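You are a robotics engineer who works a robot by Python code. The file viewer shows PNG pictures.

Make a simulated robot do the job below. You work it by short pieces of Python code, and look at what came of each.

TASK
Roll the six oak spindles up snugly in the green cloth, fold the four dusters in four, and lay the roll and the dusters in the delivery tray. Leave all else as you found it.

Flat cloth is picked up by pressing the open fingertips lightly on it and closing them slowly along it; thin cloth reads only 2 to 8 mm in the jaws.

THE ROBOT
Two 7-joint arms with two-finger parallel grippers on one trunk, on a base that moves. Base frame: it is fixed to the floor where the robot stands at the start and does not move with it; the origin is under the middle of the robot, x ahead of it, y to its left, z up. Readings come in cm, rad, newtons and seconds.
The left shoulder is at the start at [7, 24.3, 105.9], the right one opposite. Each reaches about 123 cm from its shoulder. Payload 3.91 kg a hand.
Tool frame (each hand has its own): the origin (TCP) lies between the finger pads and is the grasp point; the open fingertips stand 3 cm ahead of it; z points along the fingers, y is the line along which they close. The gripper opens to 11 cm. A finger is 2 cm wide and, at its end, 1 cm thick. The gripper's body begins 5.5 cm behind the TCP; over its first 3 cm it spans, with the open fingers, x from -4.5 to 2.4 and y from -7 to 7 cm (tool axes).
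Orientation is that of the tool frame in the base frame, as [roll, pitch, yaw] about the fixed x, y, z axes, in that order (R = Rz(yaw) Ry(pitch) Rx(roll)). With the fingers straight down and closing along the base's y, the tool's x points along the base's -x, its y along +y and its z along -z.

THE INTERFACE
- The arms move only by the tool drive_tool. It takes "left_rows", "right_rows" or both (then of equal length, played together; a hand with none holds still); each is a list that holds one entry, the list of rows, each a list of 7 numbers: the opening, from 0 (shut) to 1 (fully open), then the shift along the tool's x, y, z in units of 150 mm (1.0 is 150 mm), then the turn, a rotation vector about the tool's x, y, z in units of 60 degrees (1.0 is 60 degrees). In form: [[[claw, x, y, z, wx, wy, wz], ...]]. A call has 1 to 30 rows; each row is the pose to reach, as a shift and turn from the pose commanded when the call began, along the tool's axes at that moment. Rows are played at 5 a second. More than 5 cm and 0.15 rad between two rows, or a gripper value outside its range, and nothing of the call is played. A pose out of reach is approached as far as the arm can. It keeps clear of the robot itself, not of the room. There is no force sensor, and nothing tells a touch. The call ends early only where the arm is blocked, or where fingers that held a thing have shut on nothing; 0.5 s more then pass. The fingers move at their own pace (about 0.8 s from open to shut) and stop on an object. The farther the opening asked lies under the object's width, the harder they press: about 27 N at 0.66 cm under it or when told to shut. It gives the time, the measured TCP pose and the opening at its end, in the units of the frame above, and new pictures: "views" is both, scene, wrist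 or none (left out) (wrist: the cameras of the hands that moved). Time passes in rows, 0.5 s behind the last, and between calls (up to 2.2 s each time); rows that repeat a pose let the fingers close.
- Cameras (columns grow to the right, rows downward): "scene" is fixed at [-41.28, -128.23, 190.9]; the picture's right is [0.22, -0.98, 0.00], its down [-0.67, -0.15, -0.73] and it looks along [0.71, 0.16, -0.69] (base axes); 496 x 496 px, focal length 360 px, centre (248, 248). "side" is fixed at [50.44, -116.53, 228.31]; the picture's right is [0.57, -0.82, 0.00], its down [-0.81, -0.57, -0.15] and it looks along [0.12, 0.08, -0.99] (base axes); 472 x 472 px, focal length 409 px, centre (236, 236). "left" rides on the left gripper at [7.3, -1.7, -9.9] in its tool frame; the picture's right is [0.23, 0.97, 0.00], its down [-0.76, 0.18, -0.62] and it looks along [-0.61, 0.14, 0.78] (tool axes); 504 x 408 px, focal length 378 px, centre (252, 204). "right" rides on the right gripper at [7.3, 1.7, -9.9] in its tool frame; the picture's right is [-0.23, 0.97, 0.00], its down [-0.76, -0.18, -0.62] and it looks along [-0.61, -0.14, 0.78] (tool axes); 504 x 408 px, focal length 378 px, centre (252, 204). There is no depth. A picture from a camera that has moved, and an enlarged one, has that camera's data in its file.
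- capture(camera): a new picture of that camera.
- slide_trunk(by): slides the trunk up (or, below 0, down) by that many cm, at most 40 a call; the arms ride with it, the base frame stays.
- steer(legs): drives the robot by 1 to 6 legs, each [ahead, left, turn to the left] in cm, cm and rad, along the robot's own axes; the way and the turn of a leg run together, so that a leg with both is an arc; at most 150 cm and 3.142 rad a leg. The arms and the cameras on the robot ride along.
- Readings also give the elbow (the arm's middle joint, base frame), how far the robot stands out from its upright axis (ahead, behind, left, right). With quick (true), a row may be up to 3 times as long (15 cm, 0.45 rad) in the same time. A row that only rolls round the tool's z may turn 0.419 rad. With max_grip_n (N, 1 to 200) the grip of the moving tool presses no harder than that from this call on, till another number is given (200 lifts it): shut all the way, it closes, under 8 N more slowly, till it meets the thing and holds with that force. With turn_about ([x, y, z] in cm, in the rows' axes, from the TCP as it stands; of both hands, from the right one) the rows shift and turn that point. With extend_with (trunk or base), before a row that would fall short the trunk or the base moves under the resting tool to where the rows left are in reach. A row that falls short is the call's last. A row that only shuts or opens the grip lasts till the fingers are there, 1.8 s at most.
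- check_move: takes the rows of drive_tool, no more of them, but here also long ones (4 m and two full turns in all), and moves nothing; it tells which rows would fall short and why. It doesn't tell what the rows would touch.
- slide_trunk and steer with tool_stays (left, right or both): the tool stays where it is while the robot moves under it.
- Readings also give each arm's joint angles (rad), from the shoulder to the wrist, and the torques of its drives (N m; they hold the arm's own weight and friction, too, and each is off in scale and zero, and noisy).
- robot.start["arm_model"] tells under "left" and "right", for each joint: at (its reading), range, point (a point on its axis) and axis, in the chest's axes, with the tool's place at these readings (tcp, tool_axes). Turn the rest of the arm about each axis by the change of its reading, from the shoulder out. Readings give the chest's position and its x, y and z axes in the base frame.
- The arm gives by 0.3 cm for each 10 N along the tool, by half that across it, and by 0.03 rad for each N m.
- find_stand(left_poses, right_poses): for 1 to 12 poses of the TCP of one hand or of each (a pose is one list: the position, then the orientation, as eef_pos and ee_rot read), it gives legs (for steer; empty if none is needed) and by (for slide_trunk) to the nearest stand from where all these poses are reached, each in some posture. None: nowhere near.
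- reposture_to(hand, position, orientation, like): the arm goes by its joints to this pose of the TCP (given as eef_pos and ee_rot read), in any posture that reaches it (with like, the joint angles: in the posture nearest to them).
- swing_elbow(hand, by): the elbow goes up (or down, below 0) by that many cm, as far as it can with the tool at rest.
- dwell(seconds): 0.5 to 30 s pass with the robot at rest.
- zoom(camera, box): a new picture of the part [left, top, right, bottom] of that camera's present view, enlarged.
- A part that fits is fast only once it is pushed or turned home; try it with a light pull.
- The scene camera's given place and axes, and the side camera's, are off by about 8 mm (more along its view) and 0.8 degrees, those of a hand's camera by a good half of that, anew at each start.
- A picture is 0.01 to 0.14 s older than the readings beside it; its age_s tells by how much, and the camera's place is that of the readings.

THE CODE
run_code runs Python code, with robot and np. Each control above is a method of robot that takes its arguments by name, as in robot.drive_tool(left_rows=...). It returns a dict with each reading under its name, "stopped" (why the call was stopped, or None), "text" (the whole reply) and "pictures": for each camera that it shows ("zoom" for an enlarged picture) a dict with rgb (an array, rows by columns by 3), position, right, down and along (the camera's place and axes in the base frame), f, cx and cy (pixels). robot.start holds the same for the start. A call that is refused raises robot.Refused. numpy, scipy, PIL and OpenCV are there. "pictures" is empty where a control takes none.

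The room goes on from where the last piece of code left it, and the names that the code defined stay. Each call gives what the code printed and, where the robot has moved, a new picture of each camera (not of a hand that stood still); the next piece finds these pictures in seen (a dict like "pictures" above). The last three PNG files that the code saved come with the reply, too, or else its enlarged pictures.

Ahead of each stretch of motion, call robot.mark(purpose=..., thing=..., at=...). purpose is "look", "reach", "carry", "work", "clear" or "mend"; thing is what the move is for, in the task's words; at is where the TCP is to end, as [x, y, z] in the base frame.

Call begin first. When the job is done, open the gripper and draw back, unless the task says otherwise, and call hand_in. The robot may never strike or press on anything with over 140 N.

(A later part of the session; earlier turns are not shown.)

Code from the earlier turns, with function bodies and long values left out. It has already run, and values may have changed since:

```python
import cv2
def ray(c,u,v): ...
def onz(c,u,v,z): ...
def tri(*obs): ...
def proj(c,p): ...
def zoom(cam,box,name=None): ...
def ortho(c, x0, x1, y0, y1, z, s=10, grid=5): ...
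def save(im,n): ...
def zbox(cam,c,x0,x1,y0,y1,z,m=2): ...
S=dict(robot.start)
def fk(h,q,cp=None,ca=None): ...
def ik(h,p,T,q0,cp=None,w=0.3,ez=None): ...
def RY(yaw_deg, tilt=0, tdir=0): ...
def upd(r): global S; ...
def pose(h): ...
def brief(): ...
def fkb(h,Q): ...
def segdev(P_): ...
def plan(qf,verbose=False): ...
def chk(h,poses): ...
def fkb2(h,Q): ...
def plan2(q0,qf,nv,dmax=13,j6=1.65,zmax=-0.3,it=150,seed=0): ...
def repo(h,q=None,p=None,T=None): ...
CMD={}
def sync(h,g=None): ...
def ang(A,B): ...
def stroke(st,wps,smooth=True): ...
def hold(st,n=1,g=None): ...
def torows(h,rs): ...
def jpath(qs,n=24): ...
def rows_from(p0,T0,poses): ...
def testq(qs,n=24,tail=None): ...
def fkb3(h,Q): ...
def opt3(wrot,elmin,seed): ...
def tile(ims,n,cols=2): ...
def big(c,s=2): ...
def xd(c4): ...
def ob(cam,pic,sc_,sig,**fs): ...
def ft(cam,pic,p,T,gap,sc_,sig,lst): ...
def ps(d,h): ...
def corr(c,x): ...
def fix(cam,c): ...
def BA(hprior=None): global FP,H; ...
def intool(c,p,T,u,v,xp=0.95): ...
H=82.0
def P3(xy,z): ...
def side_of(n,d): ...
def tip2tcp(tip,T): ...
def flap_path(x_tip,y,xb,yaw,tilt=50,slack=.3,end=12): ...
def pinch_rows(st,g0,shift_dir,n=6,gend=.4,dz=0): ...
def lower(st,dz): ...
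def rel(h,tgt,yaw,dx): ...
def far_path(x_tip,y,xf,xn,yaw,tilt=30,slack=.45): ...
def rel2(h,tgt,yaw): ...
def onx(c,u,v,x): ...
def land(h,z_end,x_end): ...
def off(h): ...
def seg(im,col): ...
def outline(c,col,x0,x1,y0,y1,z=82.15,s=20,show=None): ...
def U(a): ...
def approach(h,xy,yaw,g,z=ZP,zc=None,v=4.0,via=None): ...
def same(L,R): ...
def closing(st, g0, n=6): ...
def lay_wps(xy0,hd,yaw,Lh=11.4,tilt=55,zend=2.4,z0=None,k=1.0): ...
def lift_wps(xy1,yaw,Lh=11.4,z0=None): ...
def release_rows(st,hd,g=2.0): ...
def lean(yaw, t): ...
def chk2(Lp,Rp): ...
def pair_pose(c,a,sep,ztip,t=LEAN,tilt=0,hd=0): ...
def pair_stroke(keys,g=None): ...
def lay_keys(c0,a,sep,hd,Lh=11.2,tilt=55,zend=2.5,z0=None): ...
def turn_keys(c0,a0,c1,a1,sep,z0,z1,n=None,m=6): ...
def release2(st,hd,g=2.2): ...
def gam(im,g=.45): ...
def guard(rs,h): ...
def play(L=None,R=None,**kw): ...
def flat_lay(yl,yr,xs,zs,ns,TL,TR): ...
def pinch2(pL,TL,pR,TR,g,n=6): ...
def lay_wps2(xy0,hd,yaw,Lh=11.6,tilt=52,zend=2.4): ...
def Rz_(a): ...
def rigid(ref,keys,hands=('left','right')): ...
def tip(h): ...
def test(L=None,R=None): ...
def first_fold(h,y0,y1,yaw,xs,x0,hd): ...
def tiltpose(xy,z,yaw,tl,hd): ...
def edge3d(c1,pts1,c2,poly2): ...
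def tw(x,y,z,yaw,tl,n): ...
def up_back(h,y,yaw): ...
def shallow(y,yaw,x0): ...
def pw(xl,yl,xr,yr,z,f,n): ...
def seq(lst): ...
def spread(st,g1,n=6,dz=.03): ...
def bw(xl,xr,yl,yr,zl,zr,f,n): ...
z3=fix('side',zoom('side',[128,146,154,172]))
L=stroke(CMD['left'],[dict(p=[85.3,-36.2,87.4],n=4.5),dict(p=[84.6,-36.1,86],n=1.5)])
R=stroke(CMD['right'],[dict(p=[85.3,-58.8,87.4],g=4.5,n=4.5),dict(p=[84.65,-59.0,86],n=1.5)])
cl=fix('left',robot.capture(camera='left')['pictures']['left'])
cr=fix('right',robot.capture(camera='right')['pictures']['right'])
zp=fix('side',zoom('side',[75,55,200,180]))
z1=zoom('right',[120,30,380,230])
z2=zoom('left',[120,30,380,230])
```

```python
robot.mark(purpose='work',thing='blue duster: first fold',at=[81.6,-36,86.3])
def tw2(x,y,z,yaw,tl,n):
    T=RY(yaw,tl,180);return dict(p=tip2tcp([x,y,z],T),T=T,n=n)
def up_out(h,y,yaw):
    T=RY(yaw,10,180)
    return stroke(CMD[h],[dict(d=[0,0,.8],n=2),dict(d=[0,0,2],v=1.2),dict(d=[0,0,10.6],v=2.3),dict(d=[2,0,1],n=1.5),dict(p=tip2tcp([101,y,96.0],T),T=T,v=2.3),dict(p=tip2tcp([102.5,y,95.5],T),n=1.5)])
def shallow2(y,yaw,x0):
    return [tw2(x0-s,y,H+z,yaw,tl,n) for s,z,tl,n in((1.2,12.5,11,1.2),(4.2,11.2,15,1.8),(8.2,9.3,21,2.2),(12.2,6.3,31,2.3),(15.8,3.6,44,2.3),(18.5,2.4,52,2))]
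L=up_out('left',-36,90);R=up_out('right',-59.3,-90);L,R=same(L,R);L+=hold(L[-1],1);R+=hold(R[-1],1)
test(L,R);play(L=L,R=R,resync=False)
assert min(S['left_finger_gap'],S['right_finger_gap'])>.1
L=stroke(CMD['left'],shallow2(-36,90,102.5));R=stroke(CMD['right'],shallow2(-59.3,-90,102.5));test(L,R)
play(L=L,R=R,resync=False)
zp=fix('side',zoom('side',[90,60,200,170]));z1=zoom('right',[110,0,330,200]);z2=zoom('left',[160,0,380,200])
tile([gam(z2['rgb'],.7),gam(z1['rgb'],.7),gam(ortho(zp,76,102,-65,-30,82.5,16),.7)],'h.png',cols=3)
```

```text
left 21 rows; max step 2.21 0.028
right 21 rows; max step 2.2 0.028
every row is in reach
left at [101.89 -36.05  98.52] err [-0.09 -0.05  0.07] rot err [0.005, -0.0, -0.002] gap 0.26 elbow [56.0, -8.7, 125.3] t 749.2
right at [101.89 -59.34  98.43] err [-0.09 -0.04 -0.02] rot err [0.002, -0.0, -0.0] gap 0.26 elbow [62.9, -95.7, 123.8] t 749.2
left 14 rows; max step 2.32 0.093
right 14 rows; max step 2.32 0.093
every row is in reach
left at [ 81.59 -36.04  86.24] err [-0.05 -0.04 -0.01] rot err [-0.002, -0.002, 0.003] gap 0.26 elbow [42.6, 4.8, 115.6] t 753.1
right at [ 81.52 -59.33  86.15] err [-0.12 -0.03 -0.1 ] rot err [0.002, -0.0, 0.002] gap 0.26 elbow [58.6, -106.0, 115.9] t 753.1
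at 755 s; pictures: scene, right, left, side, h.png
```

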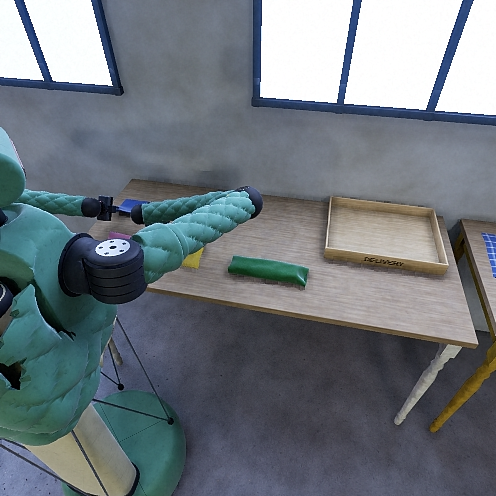

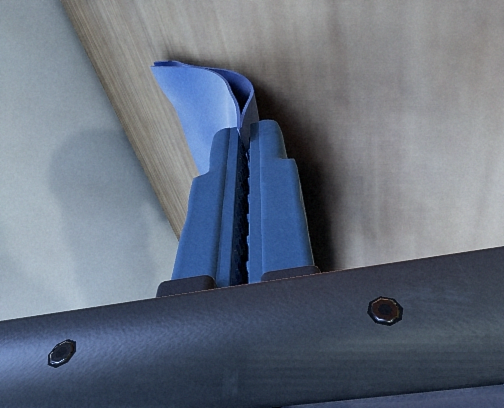

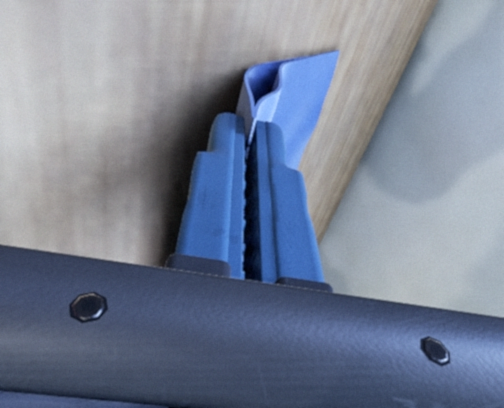

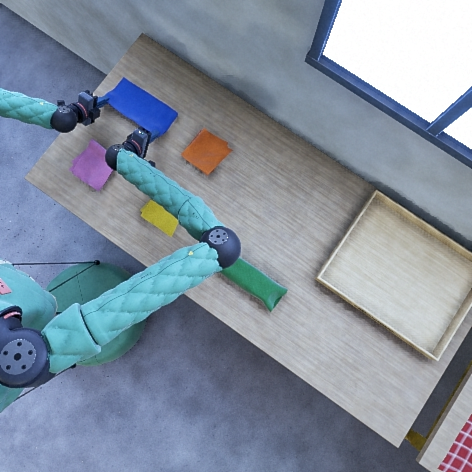

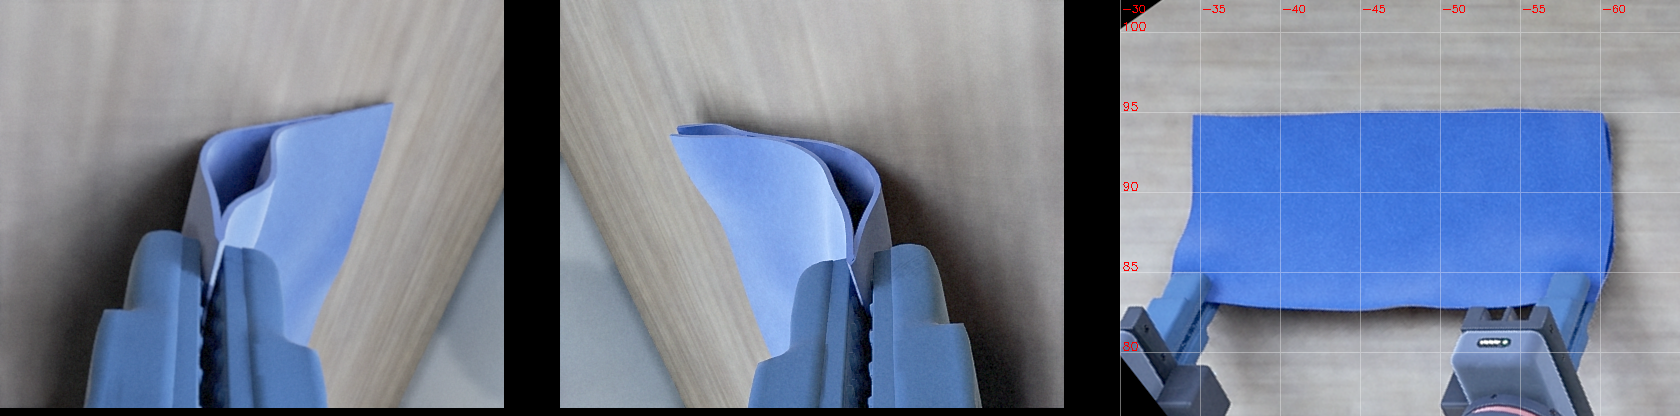

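```python
robot.mark(purpose='reach',thing='blue duster, second fold line',at=[82.2,-47.6,87.3])
u=np.array([-1,0,0.])
aL=stroke(CMD['left'],[dict(d=.9*u,g=2.2,n=3)],smooth=False);aR=stroke(CMD['right'],[dict(d=.9*u,g=2.2,n=3)],smooth=False)
TL=lean(180,7);TR=lean(0,4);pL=tip2tcp([82.5,-47.6,84.6],TL);pR=tip2tcp([93.6,-47.6,86.5],TR)
L=aL+stroke(aL[-1],[dict(d=2.4*u+[0,0,1.6],n=2.4),dict(d=[.5,0,4],n=2),dict(p=pL+[-2,3,3.5],T=RY(165,12,180),g=4.8,n=11),dict(p=pL,T=TL,n=3)])
R=aR+stroke(aR[-1],[dict(d=2.4*u+[0,0,1.6],n=2.4),dict(d=[.5,0,4],n=2),dict(p=pR+[0,-9,3],T=RY(-25,3,180),g=5.5,n=11),dict(p=pR,T=TR,n=4)])
L,R=same(L,R);test(L,R)
def mind(L,R):
    from scipy.spatial import cKDTree
    B=np.array([[x,y,z] for x in np.linspace(-4.5,2.4,4) for y in np.linspace(-7,7,8) for z in(-5.5,-8.5)]+[[5*np.cos(a),5*np.sin(a),z] for a in np.linspace(0,6.28,12) for z in(-12,-16,-20,-24)])
    return min(cKDTree(a[0]+B@a[1].T).query(b[0]+B@b[1].T)[0].min() for a,b in zip(L,R))
print('hand clearance',mind(L,R))
play(L=L,R=R,resync=False)
cl=fix('left',robot.capture(camera='left')['pictures']['left']);cr=fix('right',robot.capture(camera='right')['pictures']['right'])
tile([gam(ortho(cr,88,100,-63,-33,82.4,30),.7),gam(ortho(cl,77,89,-63,-33,82.6,30,grid=1),.7)],'o.png',cols=1)
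zoom('side',[90,60,200,170],'a.png');
```

```text
left 25 rows; max step 1.62 0.128
right 25 rows; max step 2.3 0.123
every row is in reach
hand clearance 3.9563410289430614
left at [ 82.11 -47.68  87.6 ] err [-0.02 -0.08  0.02] rot err [0.002, -0.002, -0.003] gap 4.84 elbow [50.8, -6.3, 109.4] t 762.0
right at [ 93.73 -47.61  89.44] err [-0.08 -0.01 -0.05] rot err [0.002, -0.007, -0.004] gap 5.54 elbow [63.9, -85.8, 123.2] t 762.0
at 762 s; pictures: scene, right, left, side, o.png, a.png
```

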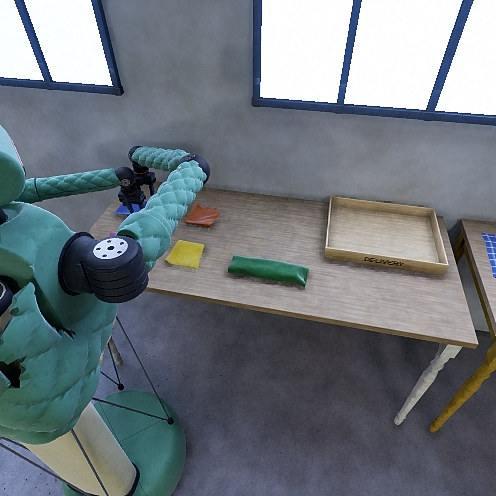

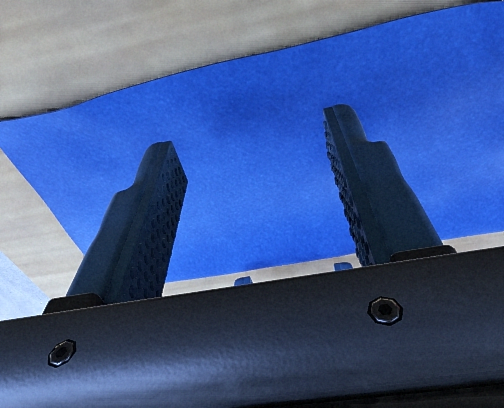

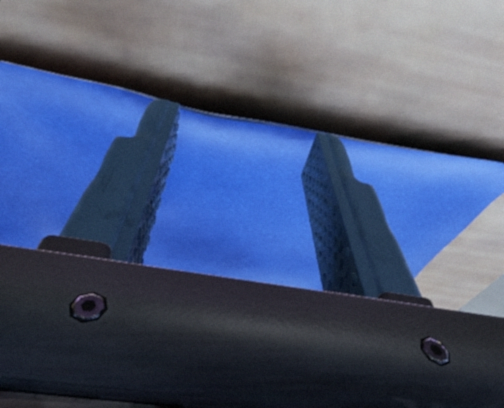

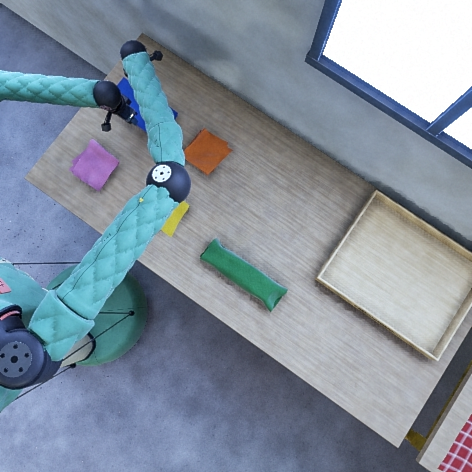

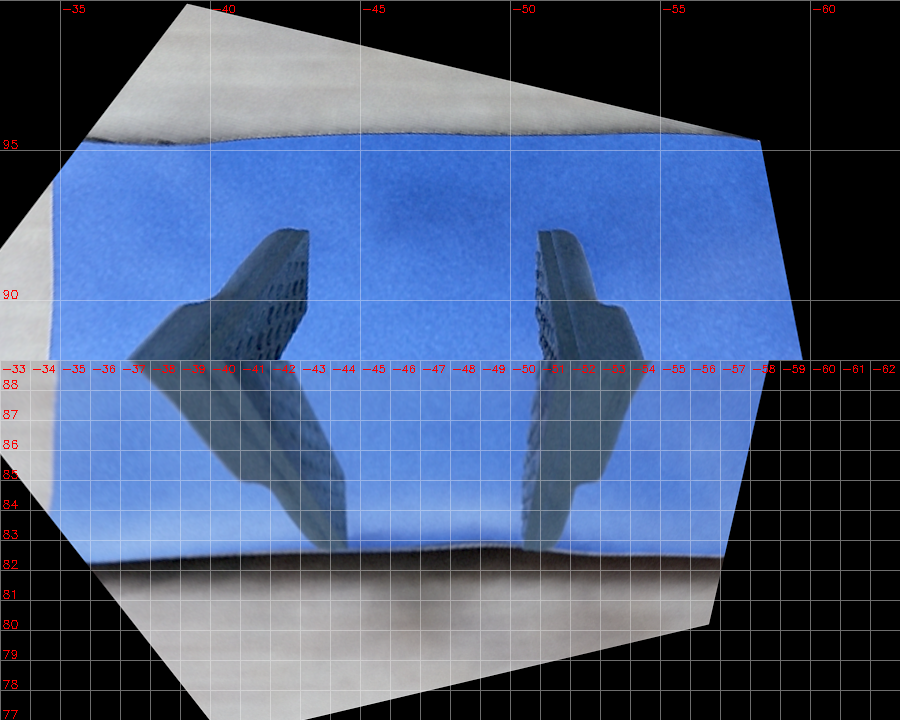

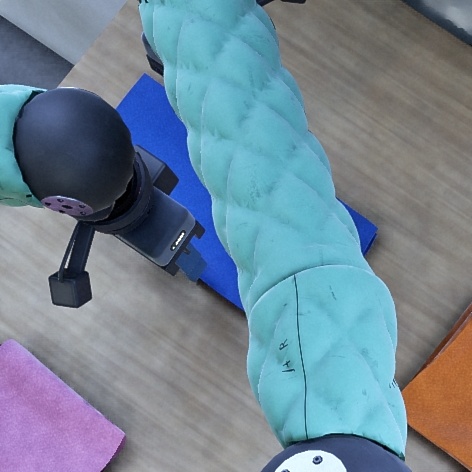

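```python
print(CMD)
brief()
```

```text
{'left': (array([ 82.13, -47.6 ,  87.58]), array([[-0.99,  0.  ,  0.12],
       [ 0.  ,  1.  ,  0.  ],
       [-0.12,  0.  , -0.99]]), 4.8), 'right': (array([ 93.81, -47.6 ,  89.49]), array([[ 1.  ,  0.  , -0.07],
       [ 0.  , -1.  , -0.  ],
       [-0.07,  0.  , -1.  ]]), 5.5)}
t 762.0 stopped None base [2.29, -60.68, 0.008]
  left [82.11, -47.68, 87.6] [3.14, 0.124, 3.138] gap 4.84 elbow [50.8, -6.3, 109.4] q [1.147, 0.646, -1.381, 1.738, 1.108, -1.492, 1.054]
  right [93.73, -47.61, 89.44] [-3.14, 0.063, -0.004] gap 5.54 elbow [63.9, -85.8, 123.2] q [1.511, 0.093, -1.857, 1.07, 1.709, -1.312, -2.169]
at 762 s; pictures: none, as the robot has not moved
```

```python
cs=fix('side',robot.capture(camera='side')['pictures']['side'])
cl=robot.capture(camera='left')['pictures']['left'];cr=robot.capture(camera='right')['pictures']['right']
save(ortho(cs,40,116,-195,-25,82.3,8),'a.png')
tile([cv2.resize(cl['rgb'],None,fx=1.8,fy=1.8),cv2.resize(cr['rgb'],None,fx=1.8,fy=1.8)],'b.png')
z=zoom('scene',[0,0,496,496],'c.png')
```

```text
at 762 s; pictures: a.png, b.png, c.png
```

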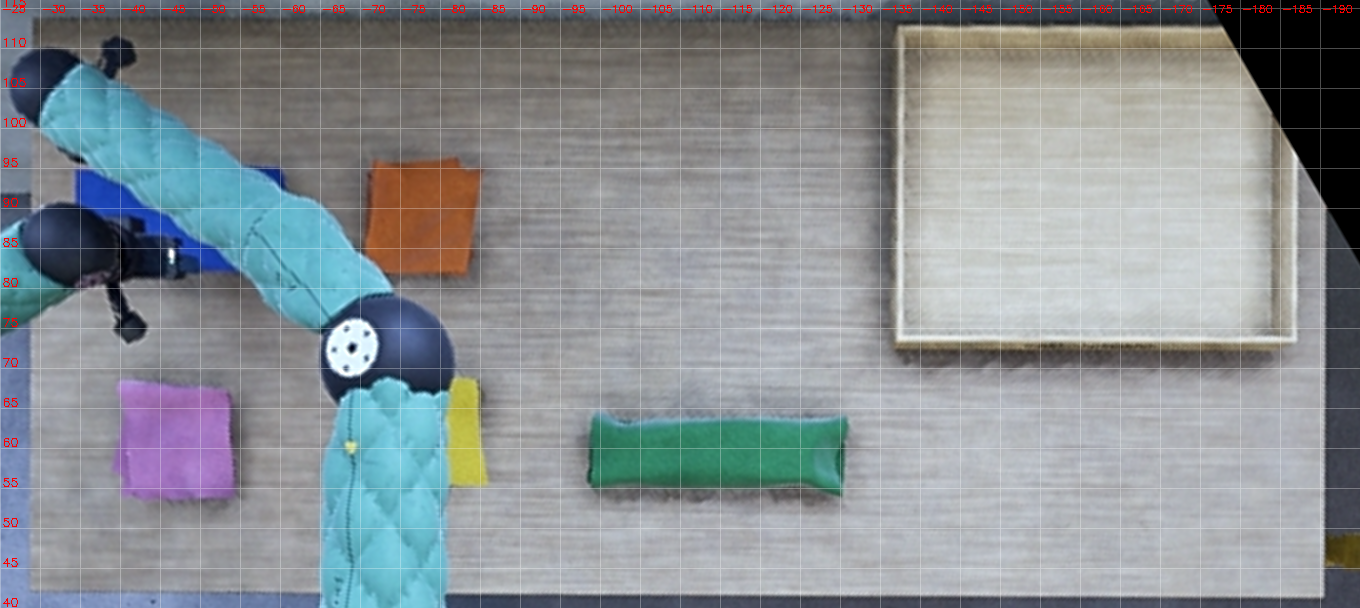

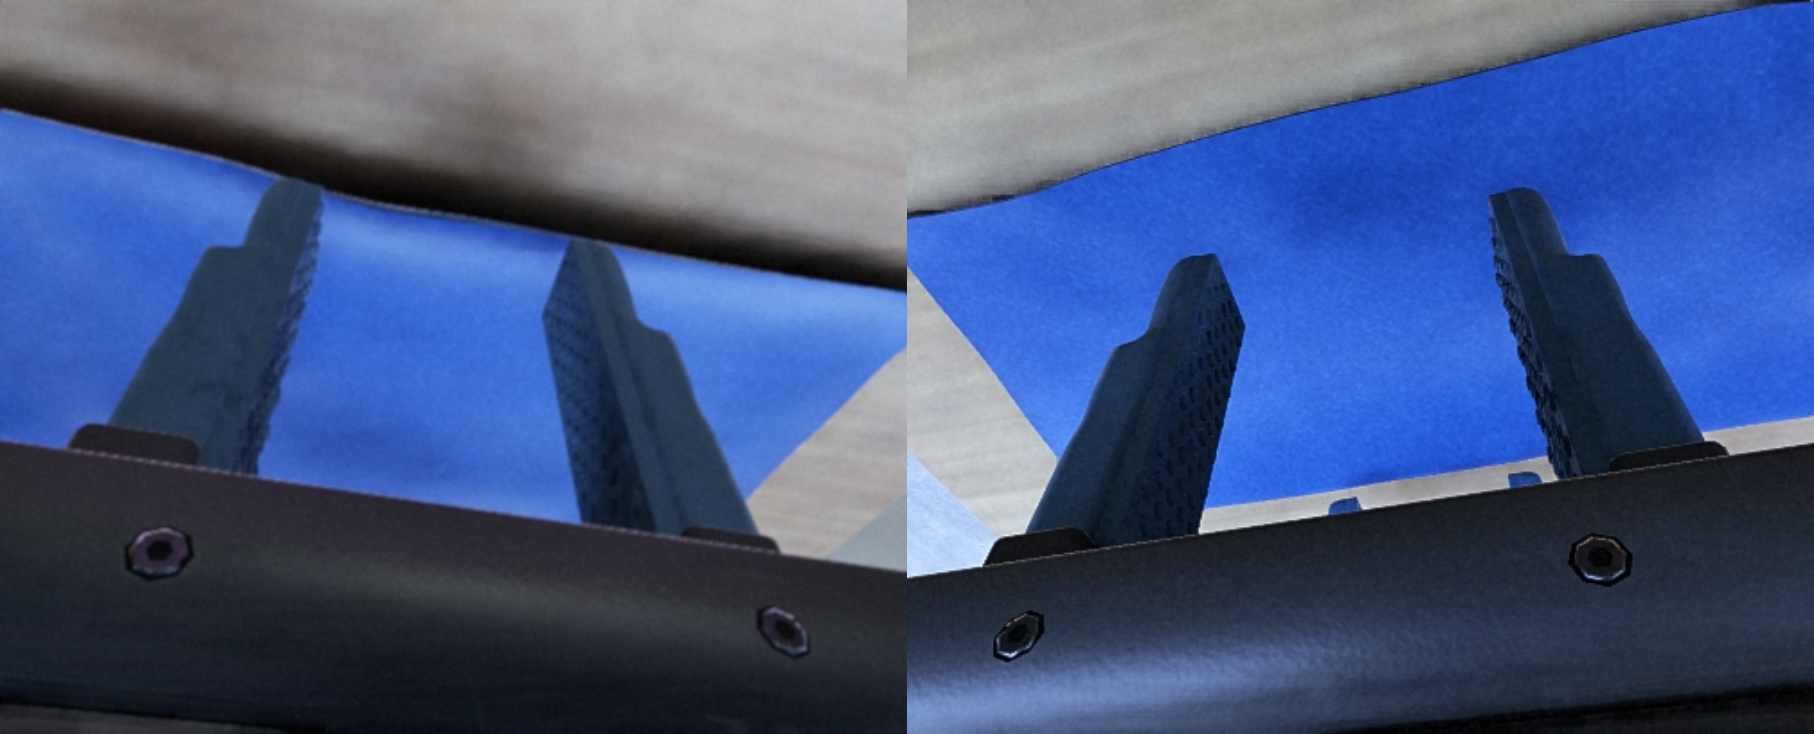

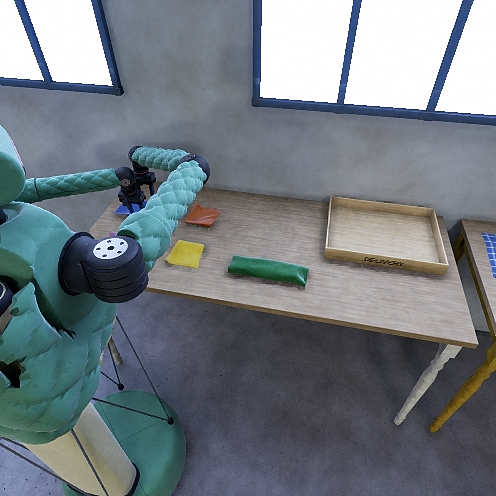

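```python
for z in (82.2,82.6,83.0,83.5):
    print(z,'L',[onz(cl,u/1.8,v/1.8,z).round(2)[:2].tolist() for u,v in((5,110),(200,155),(450,225),(750,272),(900,292))])
    print(z,'R near',[onz(cr,(u-907)/1.8,v/1.8,z).round(2)[:2].tolist() for u,v in((1210,508),(1380,480),(1540,455),(1800,418))])
print('R far',[onz(cr,(u-907)/1.8,v/1.8,82.3).round(2)[:2].tolist() for u,v in((915,213),(1100,165),(1380,98),(1600,45),(1740,5))])
zz=fix('side',zoom('side',[110,150,230,270]))
print([proj(cs,[x,y,82.3]).round() for x in (80,97) for y in(-33,-62)])
```

```text
82.2 L [[82.51, -58.07], [82.6, -53.89], [83.07, -47.89], [82.61, -40.03], [82.26, -35.91]]
82.2 R near [[80.95, -38.43], [81.02, -45.5], [81.01, -51.67], [80.78, -60.89]]
82.6 L [[82.26, -57.83], [82.35, -53.77], [82.81, -47.94], [82.36, -40.3], [82.02, -36.29]]
82.6 R near [[81.45, -38.69], [81.52, -45.6], [81.5, -51.61], [81.28, -60.61]]
83.0 L [[82.01, -57.59], [82.1, -53.64], [82.54, -47.98], [82.11, -40.57], [81.78, -36.67]]
83.0 R near [[81.94, -38.96], [82.01, -45.69], [82.0, -51.56], [81.78, -60.34]]
83.5 L [[81.7, -57.29], [81.78, -53.49], [82.21, -48.04], [81.8, -40.9], [81.48, -37.15]]
83.5 R near [[82.56, -39.29], [82.63, -45.81], [82.62, -51.49], [82.41, -59.99]]
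R far [[95.44, -35.73], [95.52, -41.23], [95.51, -48.63], [95.5, -53.84], [95.64, -56.89]]
[array([ 97., 105.]), array([159., 147.]), array([124.,  71.]), array([185., 112.])]
at 762 s; pictures: 976_zoom.png
```

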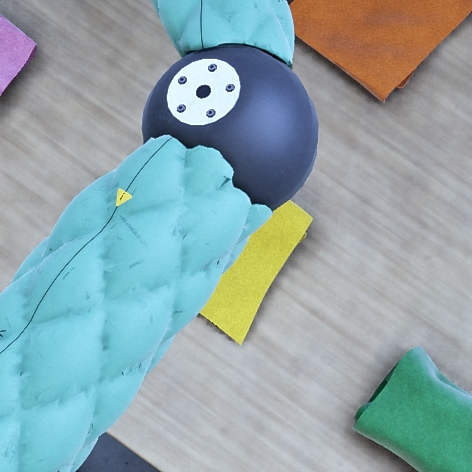

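```python
robot.mark(purpose='reach',thing='blue duster',at=[82.2,-47.7,85.1])
TL=lean(180,7)
L=stroke(CMD['left'],[dict(p=tip2tcp([82.55,-47.7,82.08],TL),T=TL,v=.7)])
L+=[(L[-1][0],TL,4.8*(1-i/7)) for i in range(1,8)]+hold((L[-1][0],TL,0),1)
try: play(L=L,resync=False)
except RuntimeError as e: print(e)
cl=robot.capture(camera='left')['pictures']['left'];cr=robot.capture(camera='right')['pictures']['right']
tile([cv2.resize(cl['rgb'],None,fx=1.8,fy=1.8),cv2.resize(cr['rgb'],None,fx=1.8,fy=1.8)],'b.png')
```

```text
left at [ 82.15 -47.73  85.21] err [-0.03 -0.03  0.15] rot err [0.002, 0.002, -0.001] gap 0.29 elbow [50.5, -6.8, 108.2] t 766.8
at 767 s; pictures: scene, left, side, b.png
```

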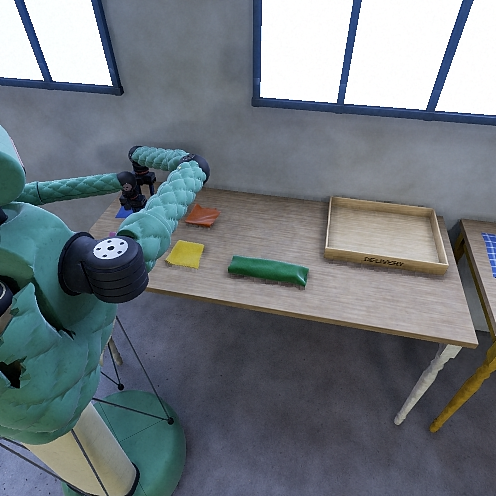

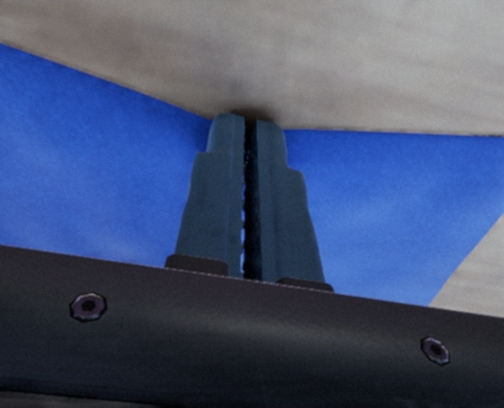

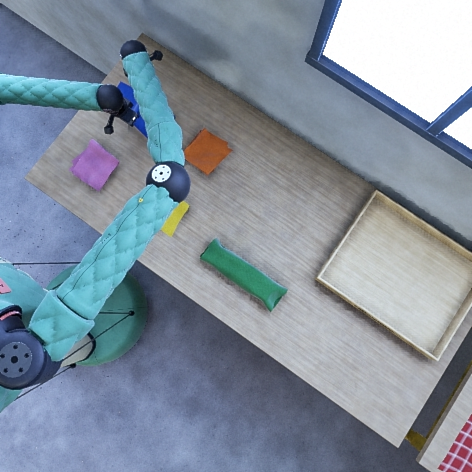

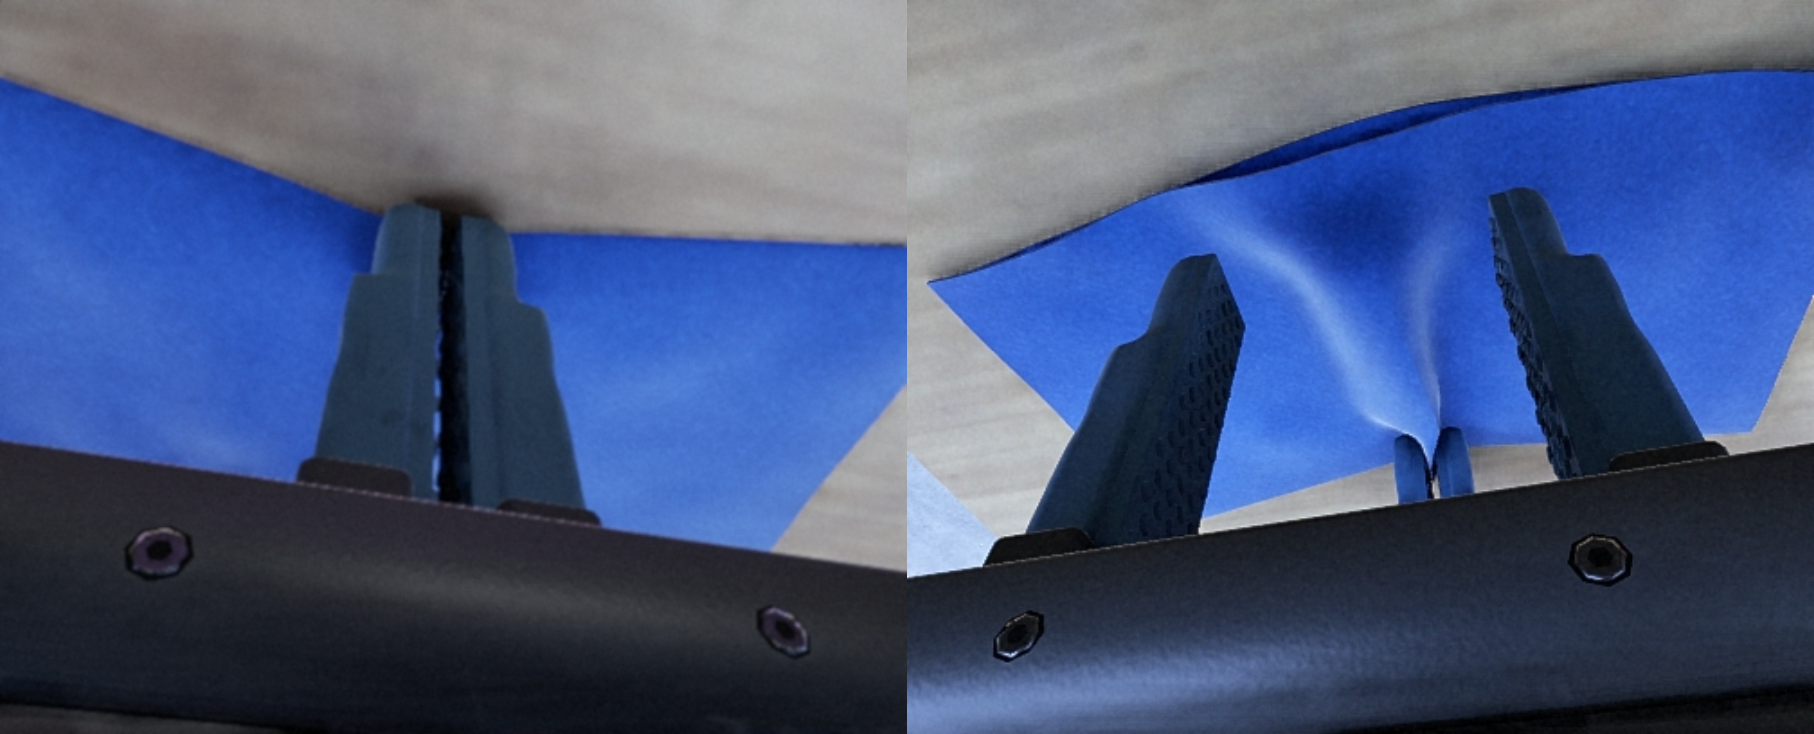

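```python
robot.mark(purpose='work',thing='blue duster',at=[78.2,-47.7,87.6])
L=stroke(CMD['left'],[dict(d=[0,0,.8],n=2),dict(d=[-1,0,1.4],n=2),dict(d=[-3,0,.3],n=3)])
R=stroke(CMD['right'],[dict(d=[0,0,0.2],n=2),dict(d=[-1,0,.2],n=2),dict(d=[-3,0,0],n=3)])
L,R=same(L,R);print(mind(L,R))
try: play(L=L,R=R,resync=False)
except RuntimeError as e: print(e)
cl=robot.capture(camera='left')['pictures']['left'];cr=robot.capture(camera='right')['pictures']['right']
tile([cv2.resize(cl['rgb'],None,fx=1.8,fy=1.8),cv2.resize(cr['rgb'],None,fx=1.8,fy=1.8)],'b.png')
```

```text
4.090466012070901
left at [ 78.16 -47.69  87.59] err [-0.02  0.01  0.03] rot err [0.0, 0.002, -0.002] gap 0.29 elbow [49.5, -4.7, 109.0] t 768.9
right at [ 89.74 -47.61  89.86] err [-0.07 -0.01 -0.03] rot err [0.0, -0.005, -0.002] gap 5.54 elbow [63.9, -88.3, 124.4] t 768.9
at 769 s; pictures: scene, right, left, side, b.png
```

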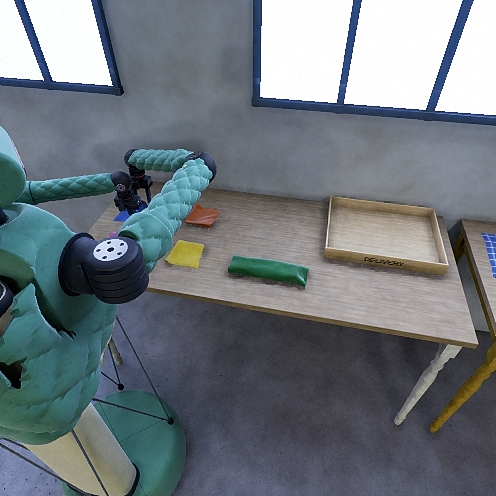

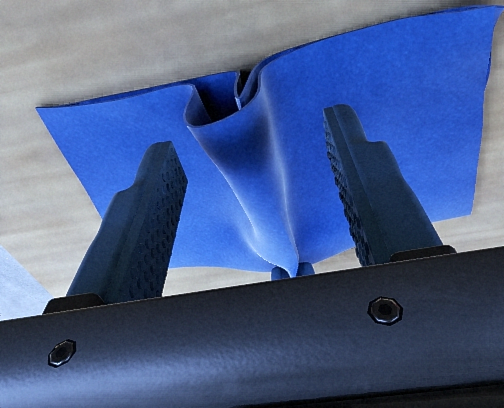

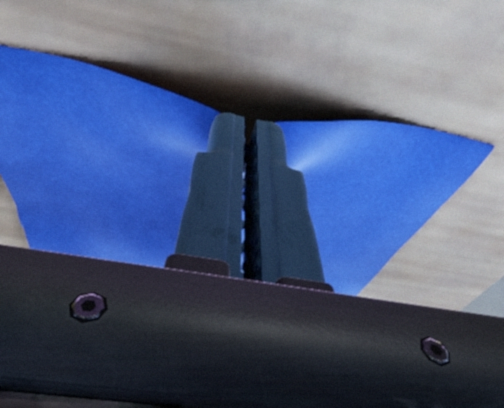

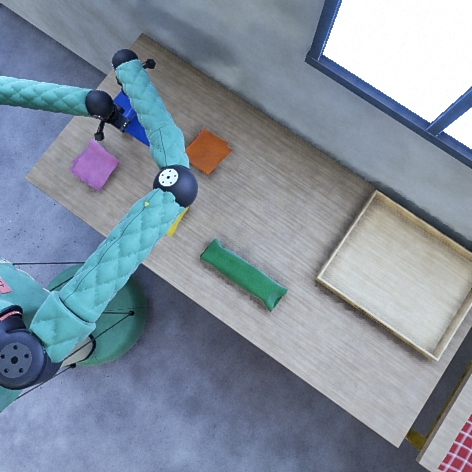

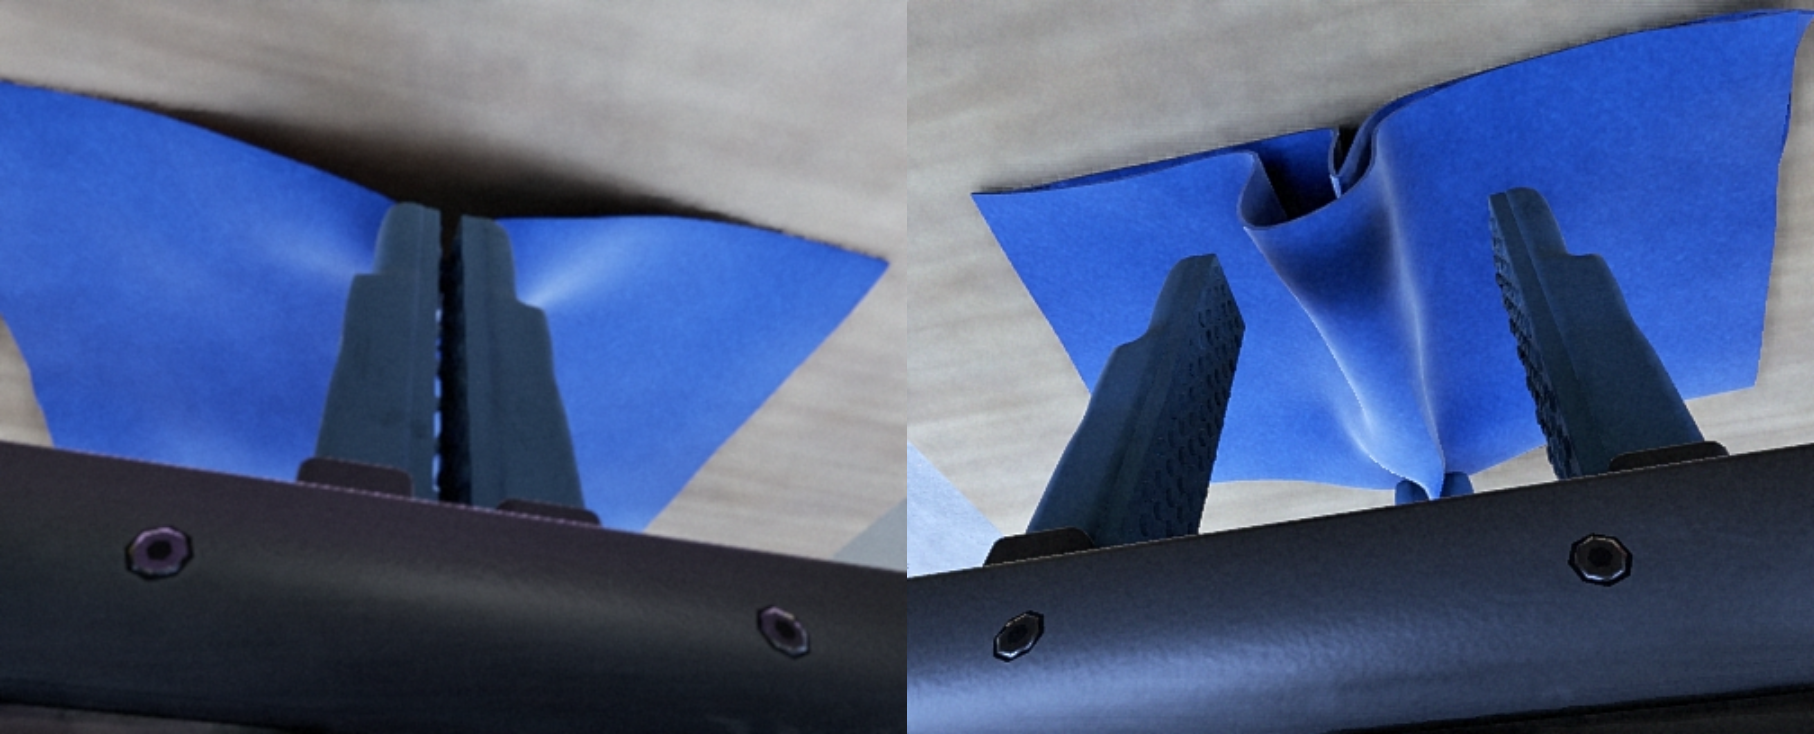

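```python
z=zoom('right',[160,40,300,160]);save(gam(cv2.resize(z['rgb'],None,fx=2,fy=2),.6),'a.png')
for nm,(u,v) in dict(cornerL=(972,192),cornerR=(1810,15),e1=(1240,143),e2=(1332,128),e3=(1390,95),e4=(1500,65),topL=(1250,152),topR=(1378,125)).items():
    print(nm,onz(cr,(u-907)/1.8,v/1.8,82.2).round(2))
# arch points assuming x plane
def onx(c,u,v,x):
    o,d=ray(c,u,v);return o+d*(x-o[0])/d[0]
for x in(91,91.5,92):
    print(x,[onx(cr,(u-907)/1.8,v/1.8,x).round(2).tolist() for u,v in((1240,215),(1262,228),(1300,218),(1345,195),(1372,160),(1337,190))])
print(cr['position'],tip('right'))
```

```text
cornerL [ 91.46 -37.24  82.2 ]
cornerR [ 90.87 -58.77  82.2 ]
e1 [ 91.06 -44.81  82.2 ]
e2 [ 90.88 -47.25  82.2 ]
e3 [ 91.36 -48.87  82.2 ]
e4 [ 91.44 -51.61  82.2 ]
topL [ 90.77 -44.98  82.2 ]
topR [ 90.68 -48.41  82.2 ]
91 [[91.0, -45.26, 86.01], [91.0, -45.85, 86.79], [91.0, -46.67, 86.72], [91.0, -47.63, 86.16], [91.0, -48.26, 84.8], [91.0, -47.45, 85.86]]
91.5 [[91.5, -45.57, 87.0], [91.5, -46.11, 87.72], [91.5, -46.87, 87.66], [91.5, -47.76, 87.14], [91.5, -48.34, 85.88], [91.5, -47.6, 86.86]]
92 [[92.0, -45.87, 87.99], [92.0, -46.37, 88.65], [92.0, -47.07, 88.59], [92.0, -47.89, 88.11], [92.0, -48.42, 86.96], [92.0, -47.74, 87.86]]
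[ 97.74 -49.37  99.32] [ 89.6 -47.6  86.9]
at 769 s; pictures: a.png
```

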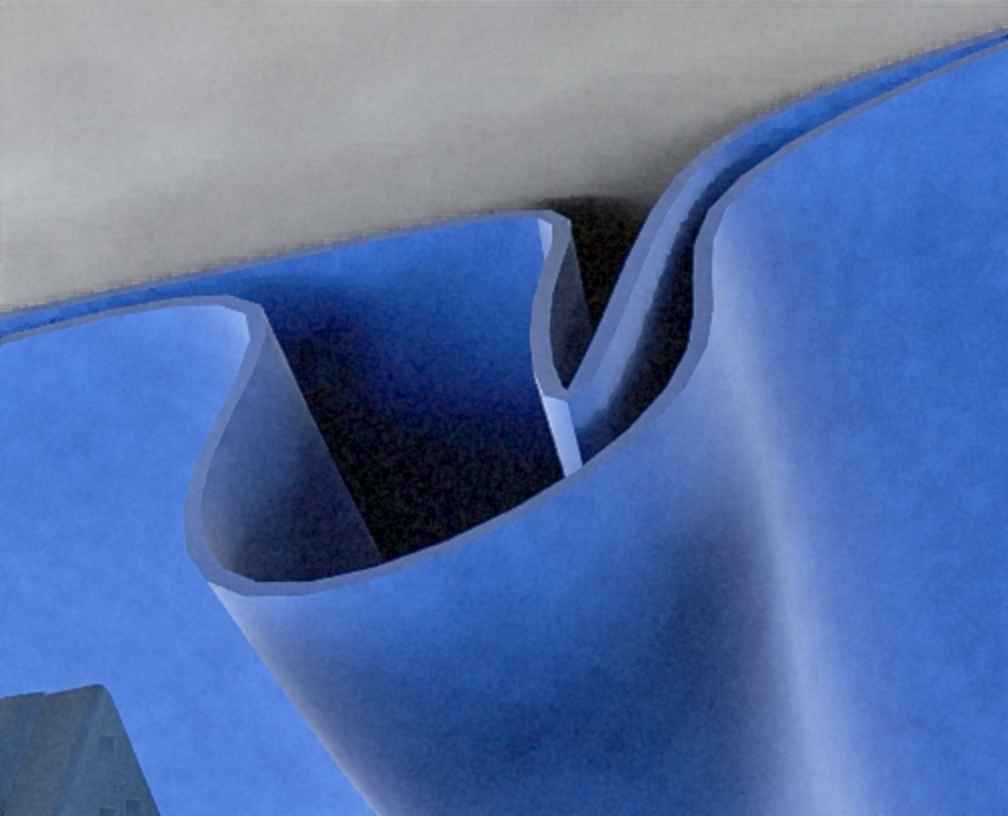

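```python
robot.mark(purpose='reach',thing='blue duster',at=[89.2,-47.6,86.1])
TR=lean(0,4)
R=stroke(CMD['right'],[dict(p=tip2tcp([89.2,-47.1,85.8],TR),g=5.6,n=1.5),dict(p=tip2tcp([89.0,-47.1,83.7],TR),n=2.5),dict(p=tip2tcp([89.0,-47.55,83.45],TR),g=2.2,n=5)])
print(mind([CMD['left']]*len(R),R))
try: play(R=R,resync=False)
except RuntimeError as e: print(e)
cr=robot.capture(camera='right')['pictures']['right']
z=zoom('right',[160,60,340,220])
tile([gam(cv2.resize(z['rgb'],None,fx=1.8,fy=1.8),.6),cv2.resize(cr['rgb'],None,fx=1.8,fy=1.8)],'b.png')
```

```text
3.2672677858676775
right at [ 89.17 -47.54  86.35] err [-0.04  0.01 -0.09] rot err [-0.004, 0.0, -0.004] gap 2.15 elbow [63.8, -87.7, 122.5] t 771.7
at 772 s; pictures: scene, right, side, b.png
```

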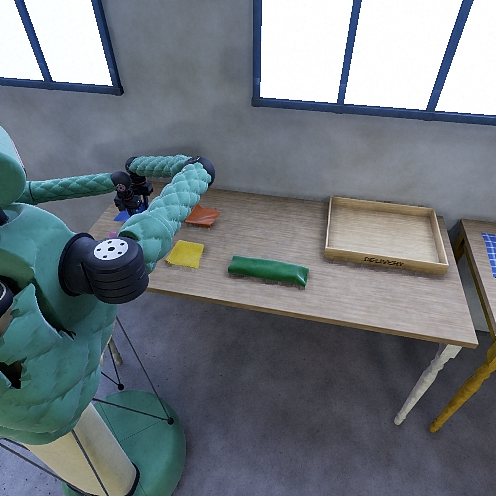

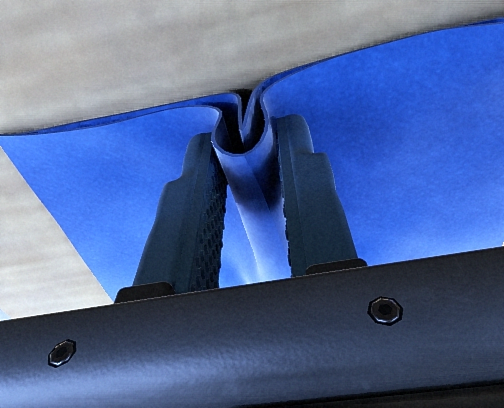

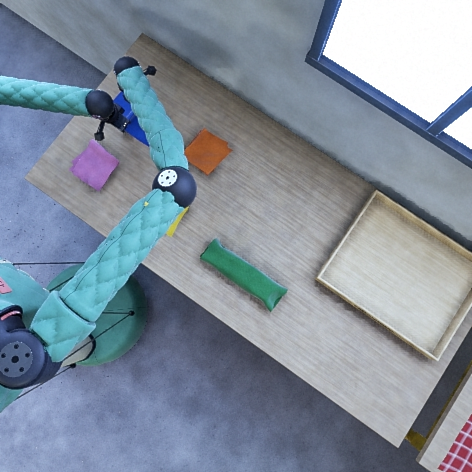

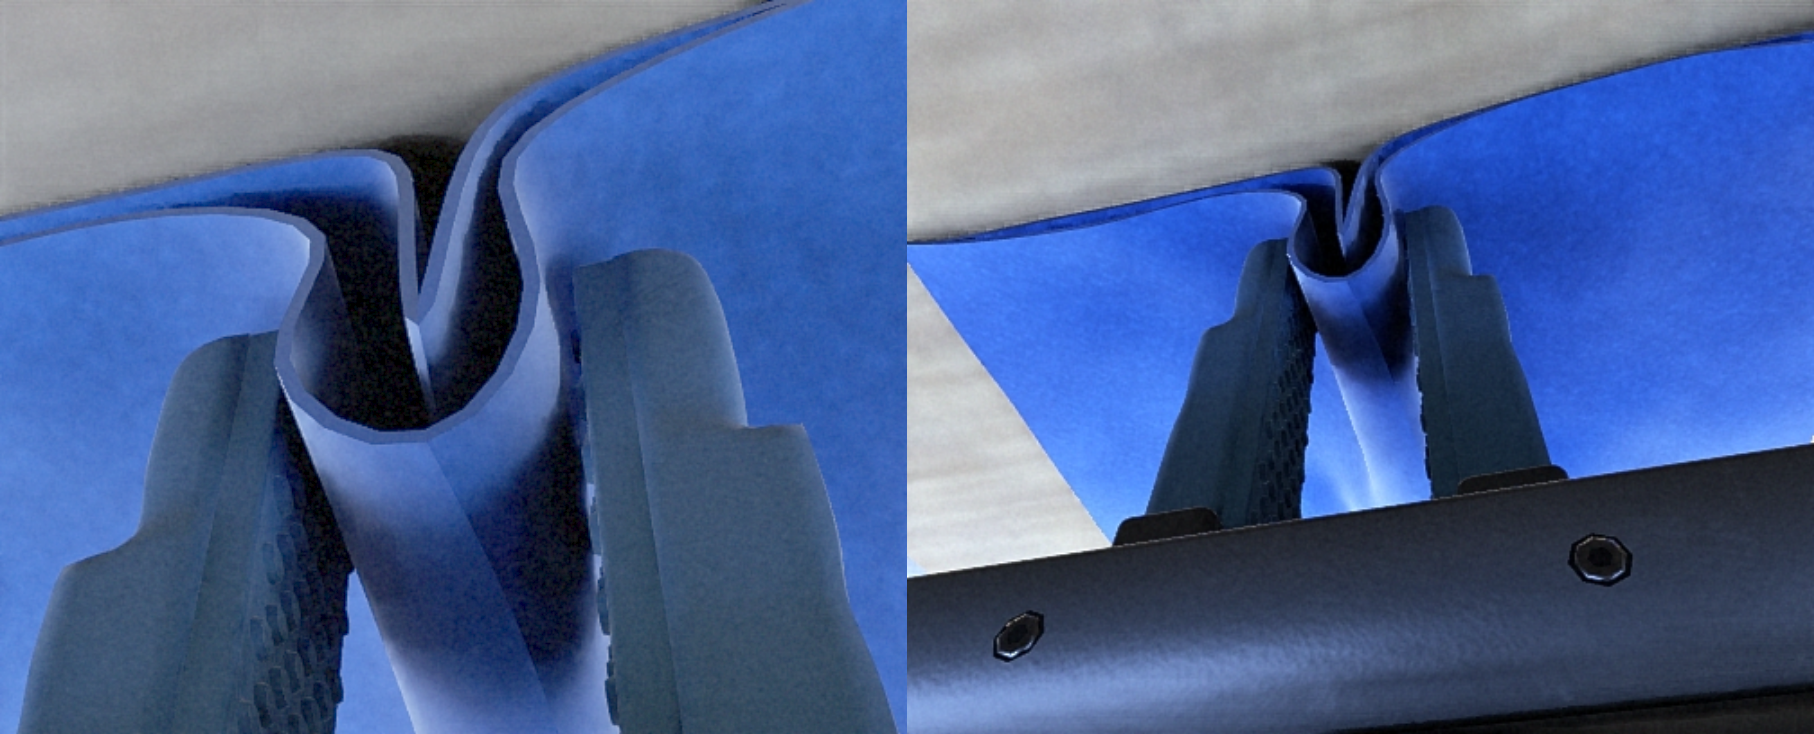

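```python
R=stroke(CMD['right'],[dict(p=tip2tcp([89.0,-47.55,82.9],TR),g=1.4,n=2),dict(g=0,n=3)],smooth=False);R+=hold(R[-1],1)
try: play(R=R,resync=False)
except RuntimeError as e: print(e)
cr0=robot.capture(camera='right')['pictures']['right']
z=zoom('right',[160,60,340,220])
tile([gam(cv2.resize(z['rgb'],None,fx=1.8,fy=1.8),.6),cv2.resize(cr0['rgb'],None,fx=1.8,fy=1.8)],'b.png')
print(tip('left'),tip('right'))
```

```text
right at [ 89.19 -47.56  85.87] err [-0.02 -0.01 -0.02] rot err [0.004, 0.0, -0.002] gap 0.43 elbow [63.8, -87.7, 122.1] t 773.9
[ 78.55 -47.7   84.58] [ 89.   -47.55  82.9 ]
at 774 s; pictures: scene, right, side, b.png
```

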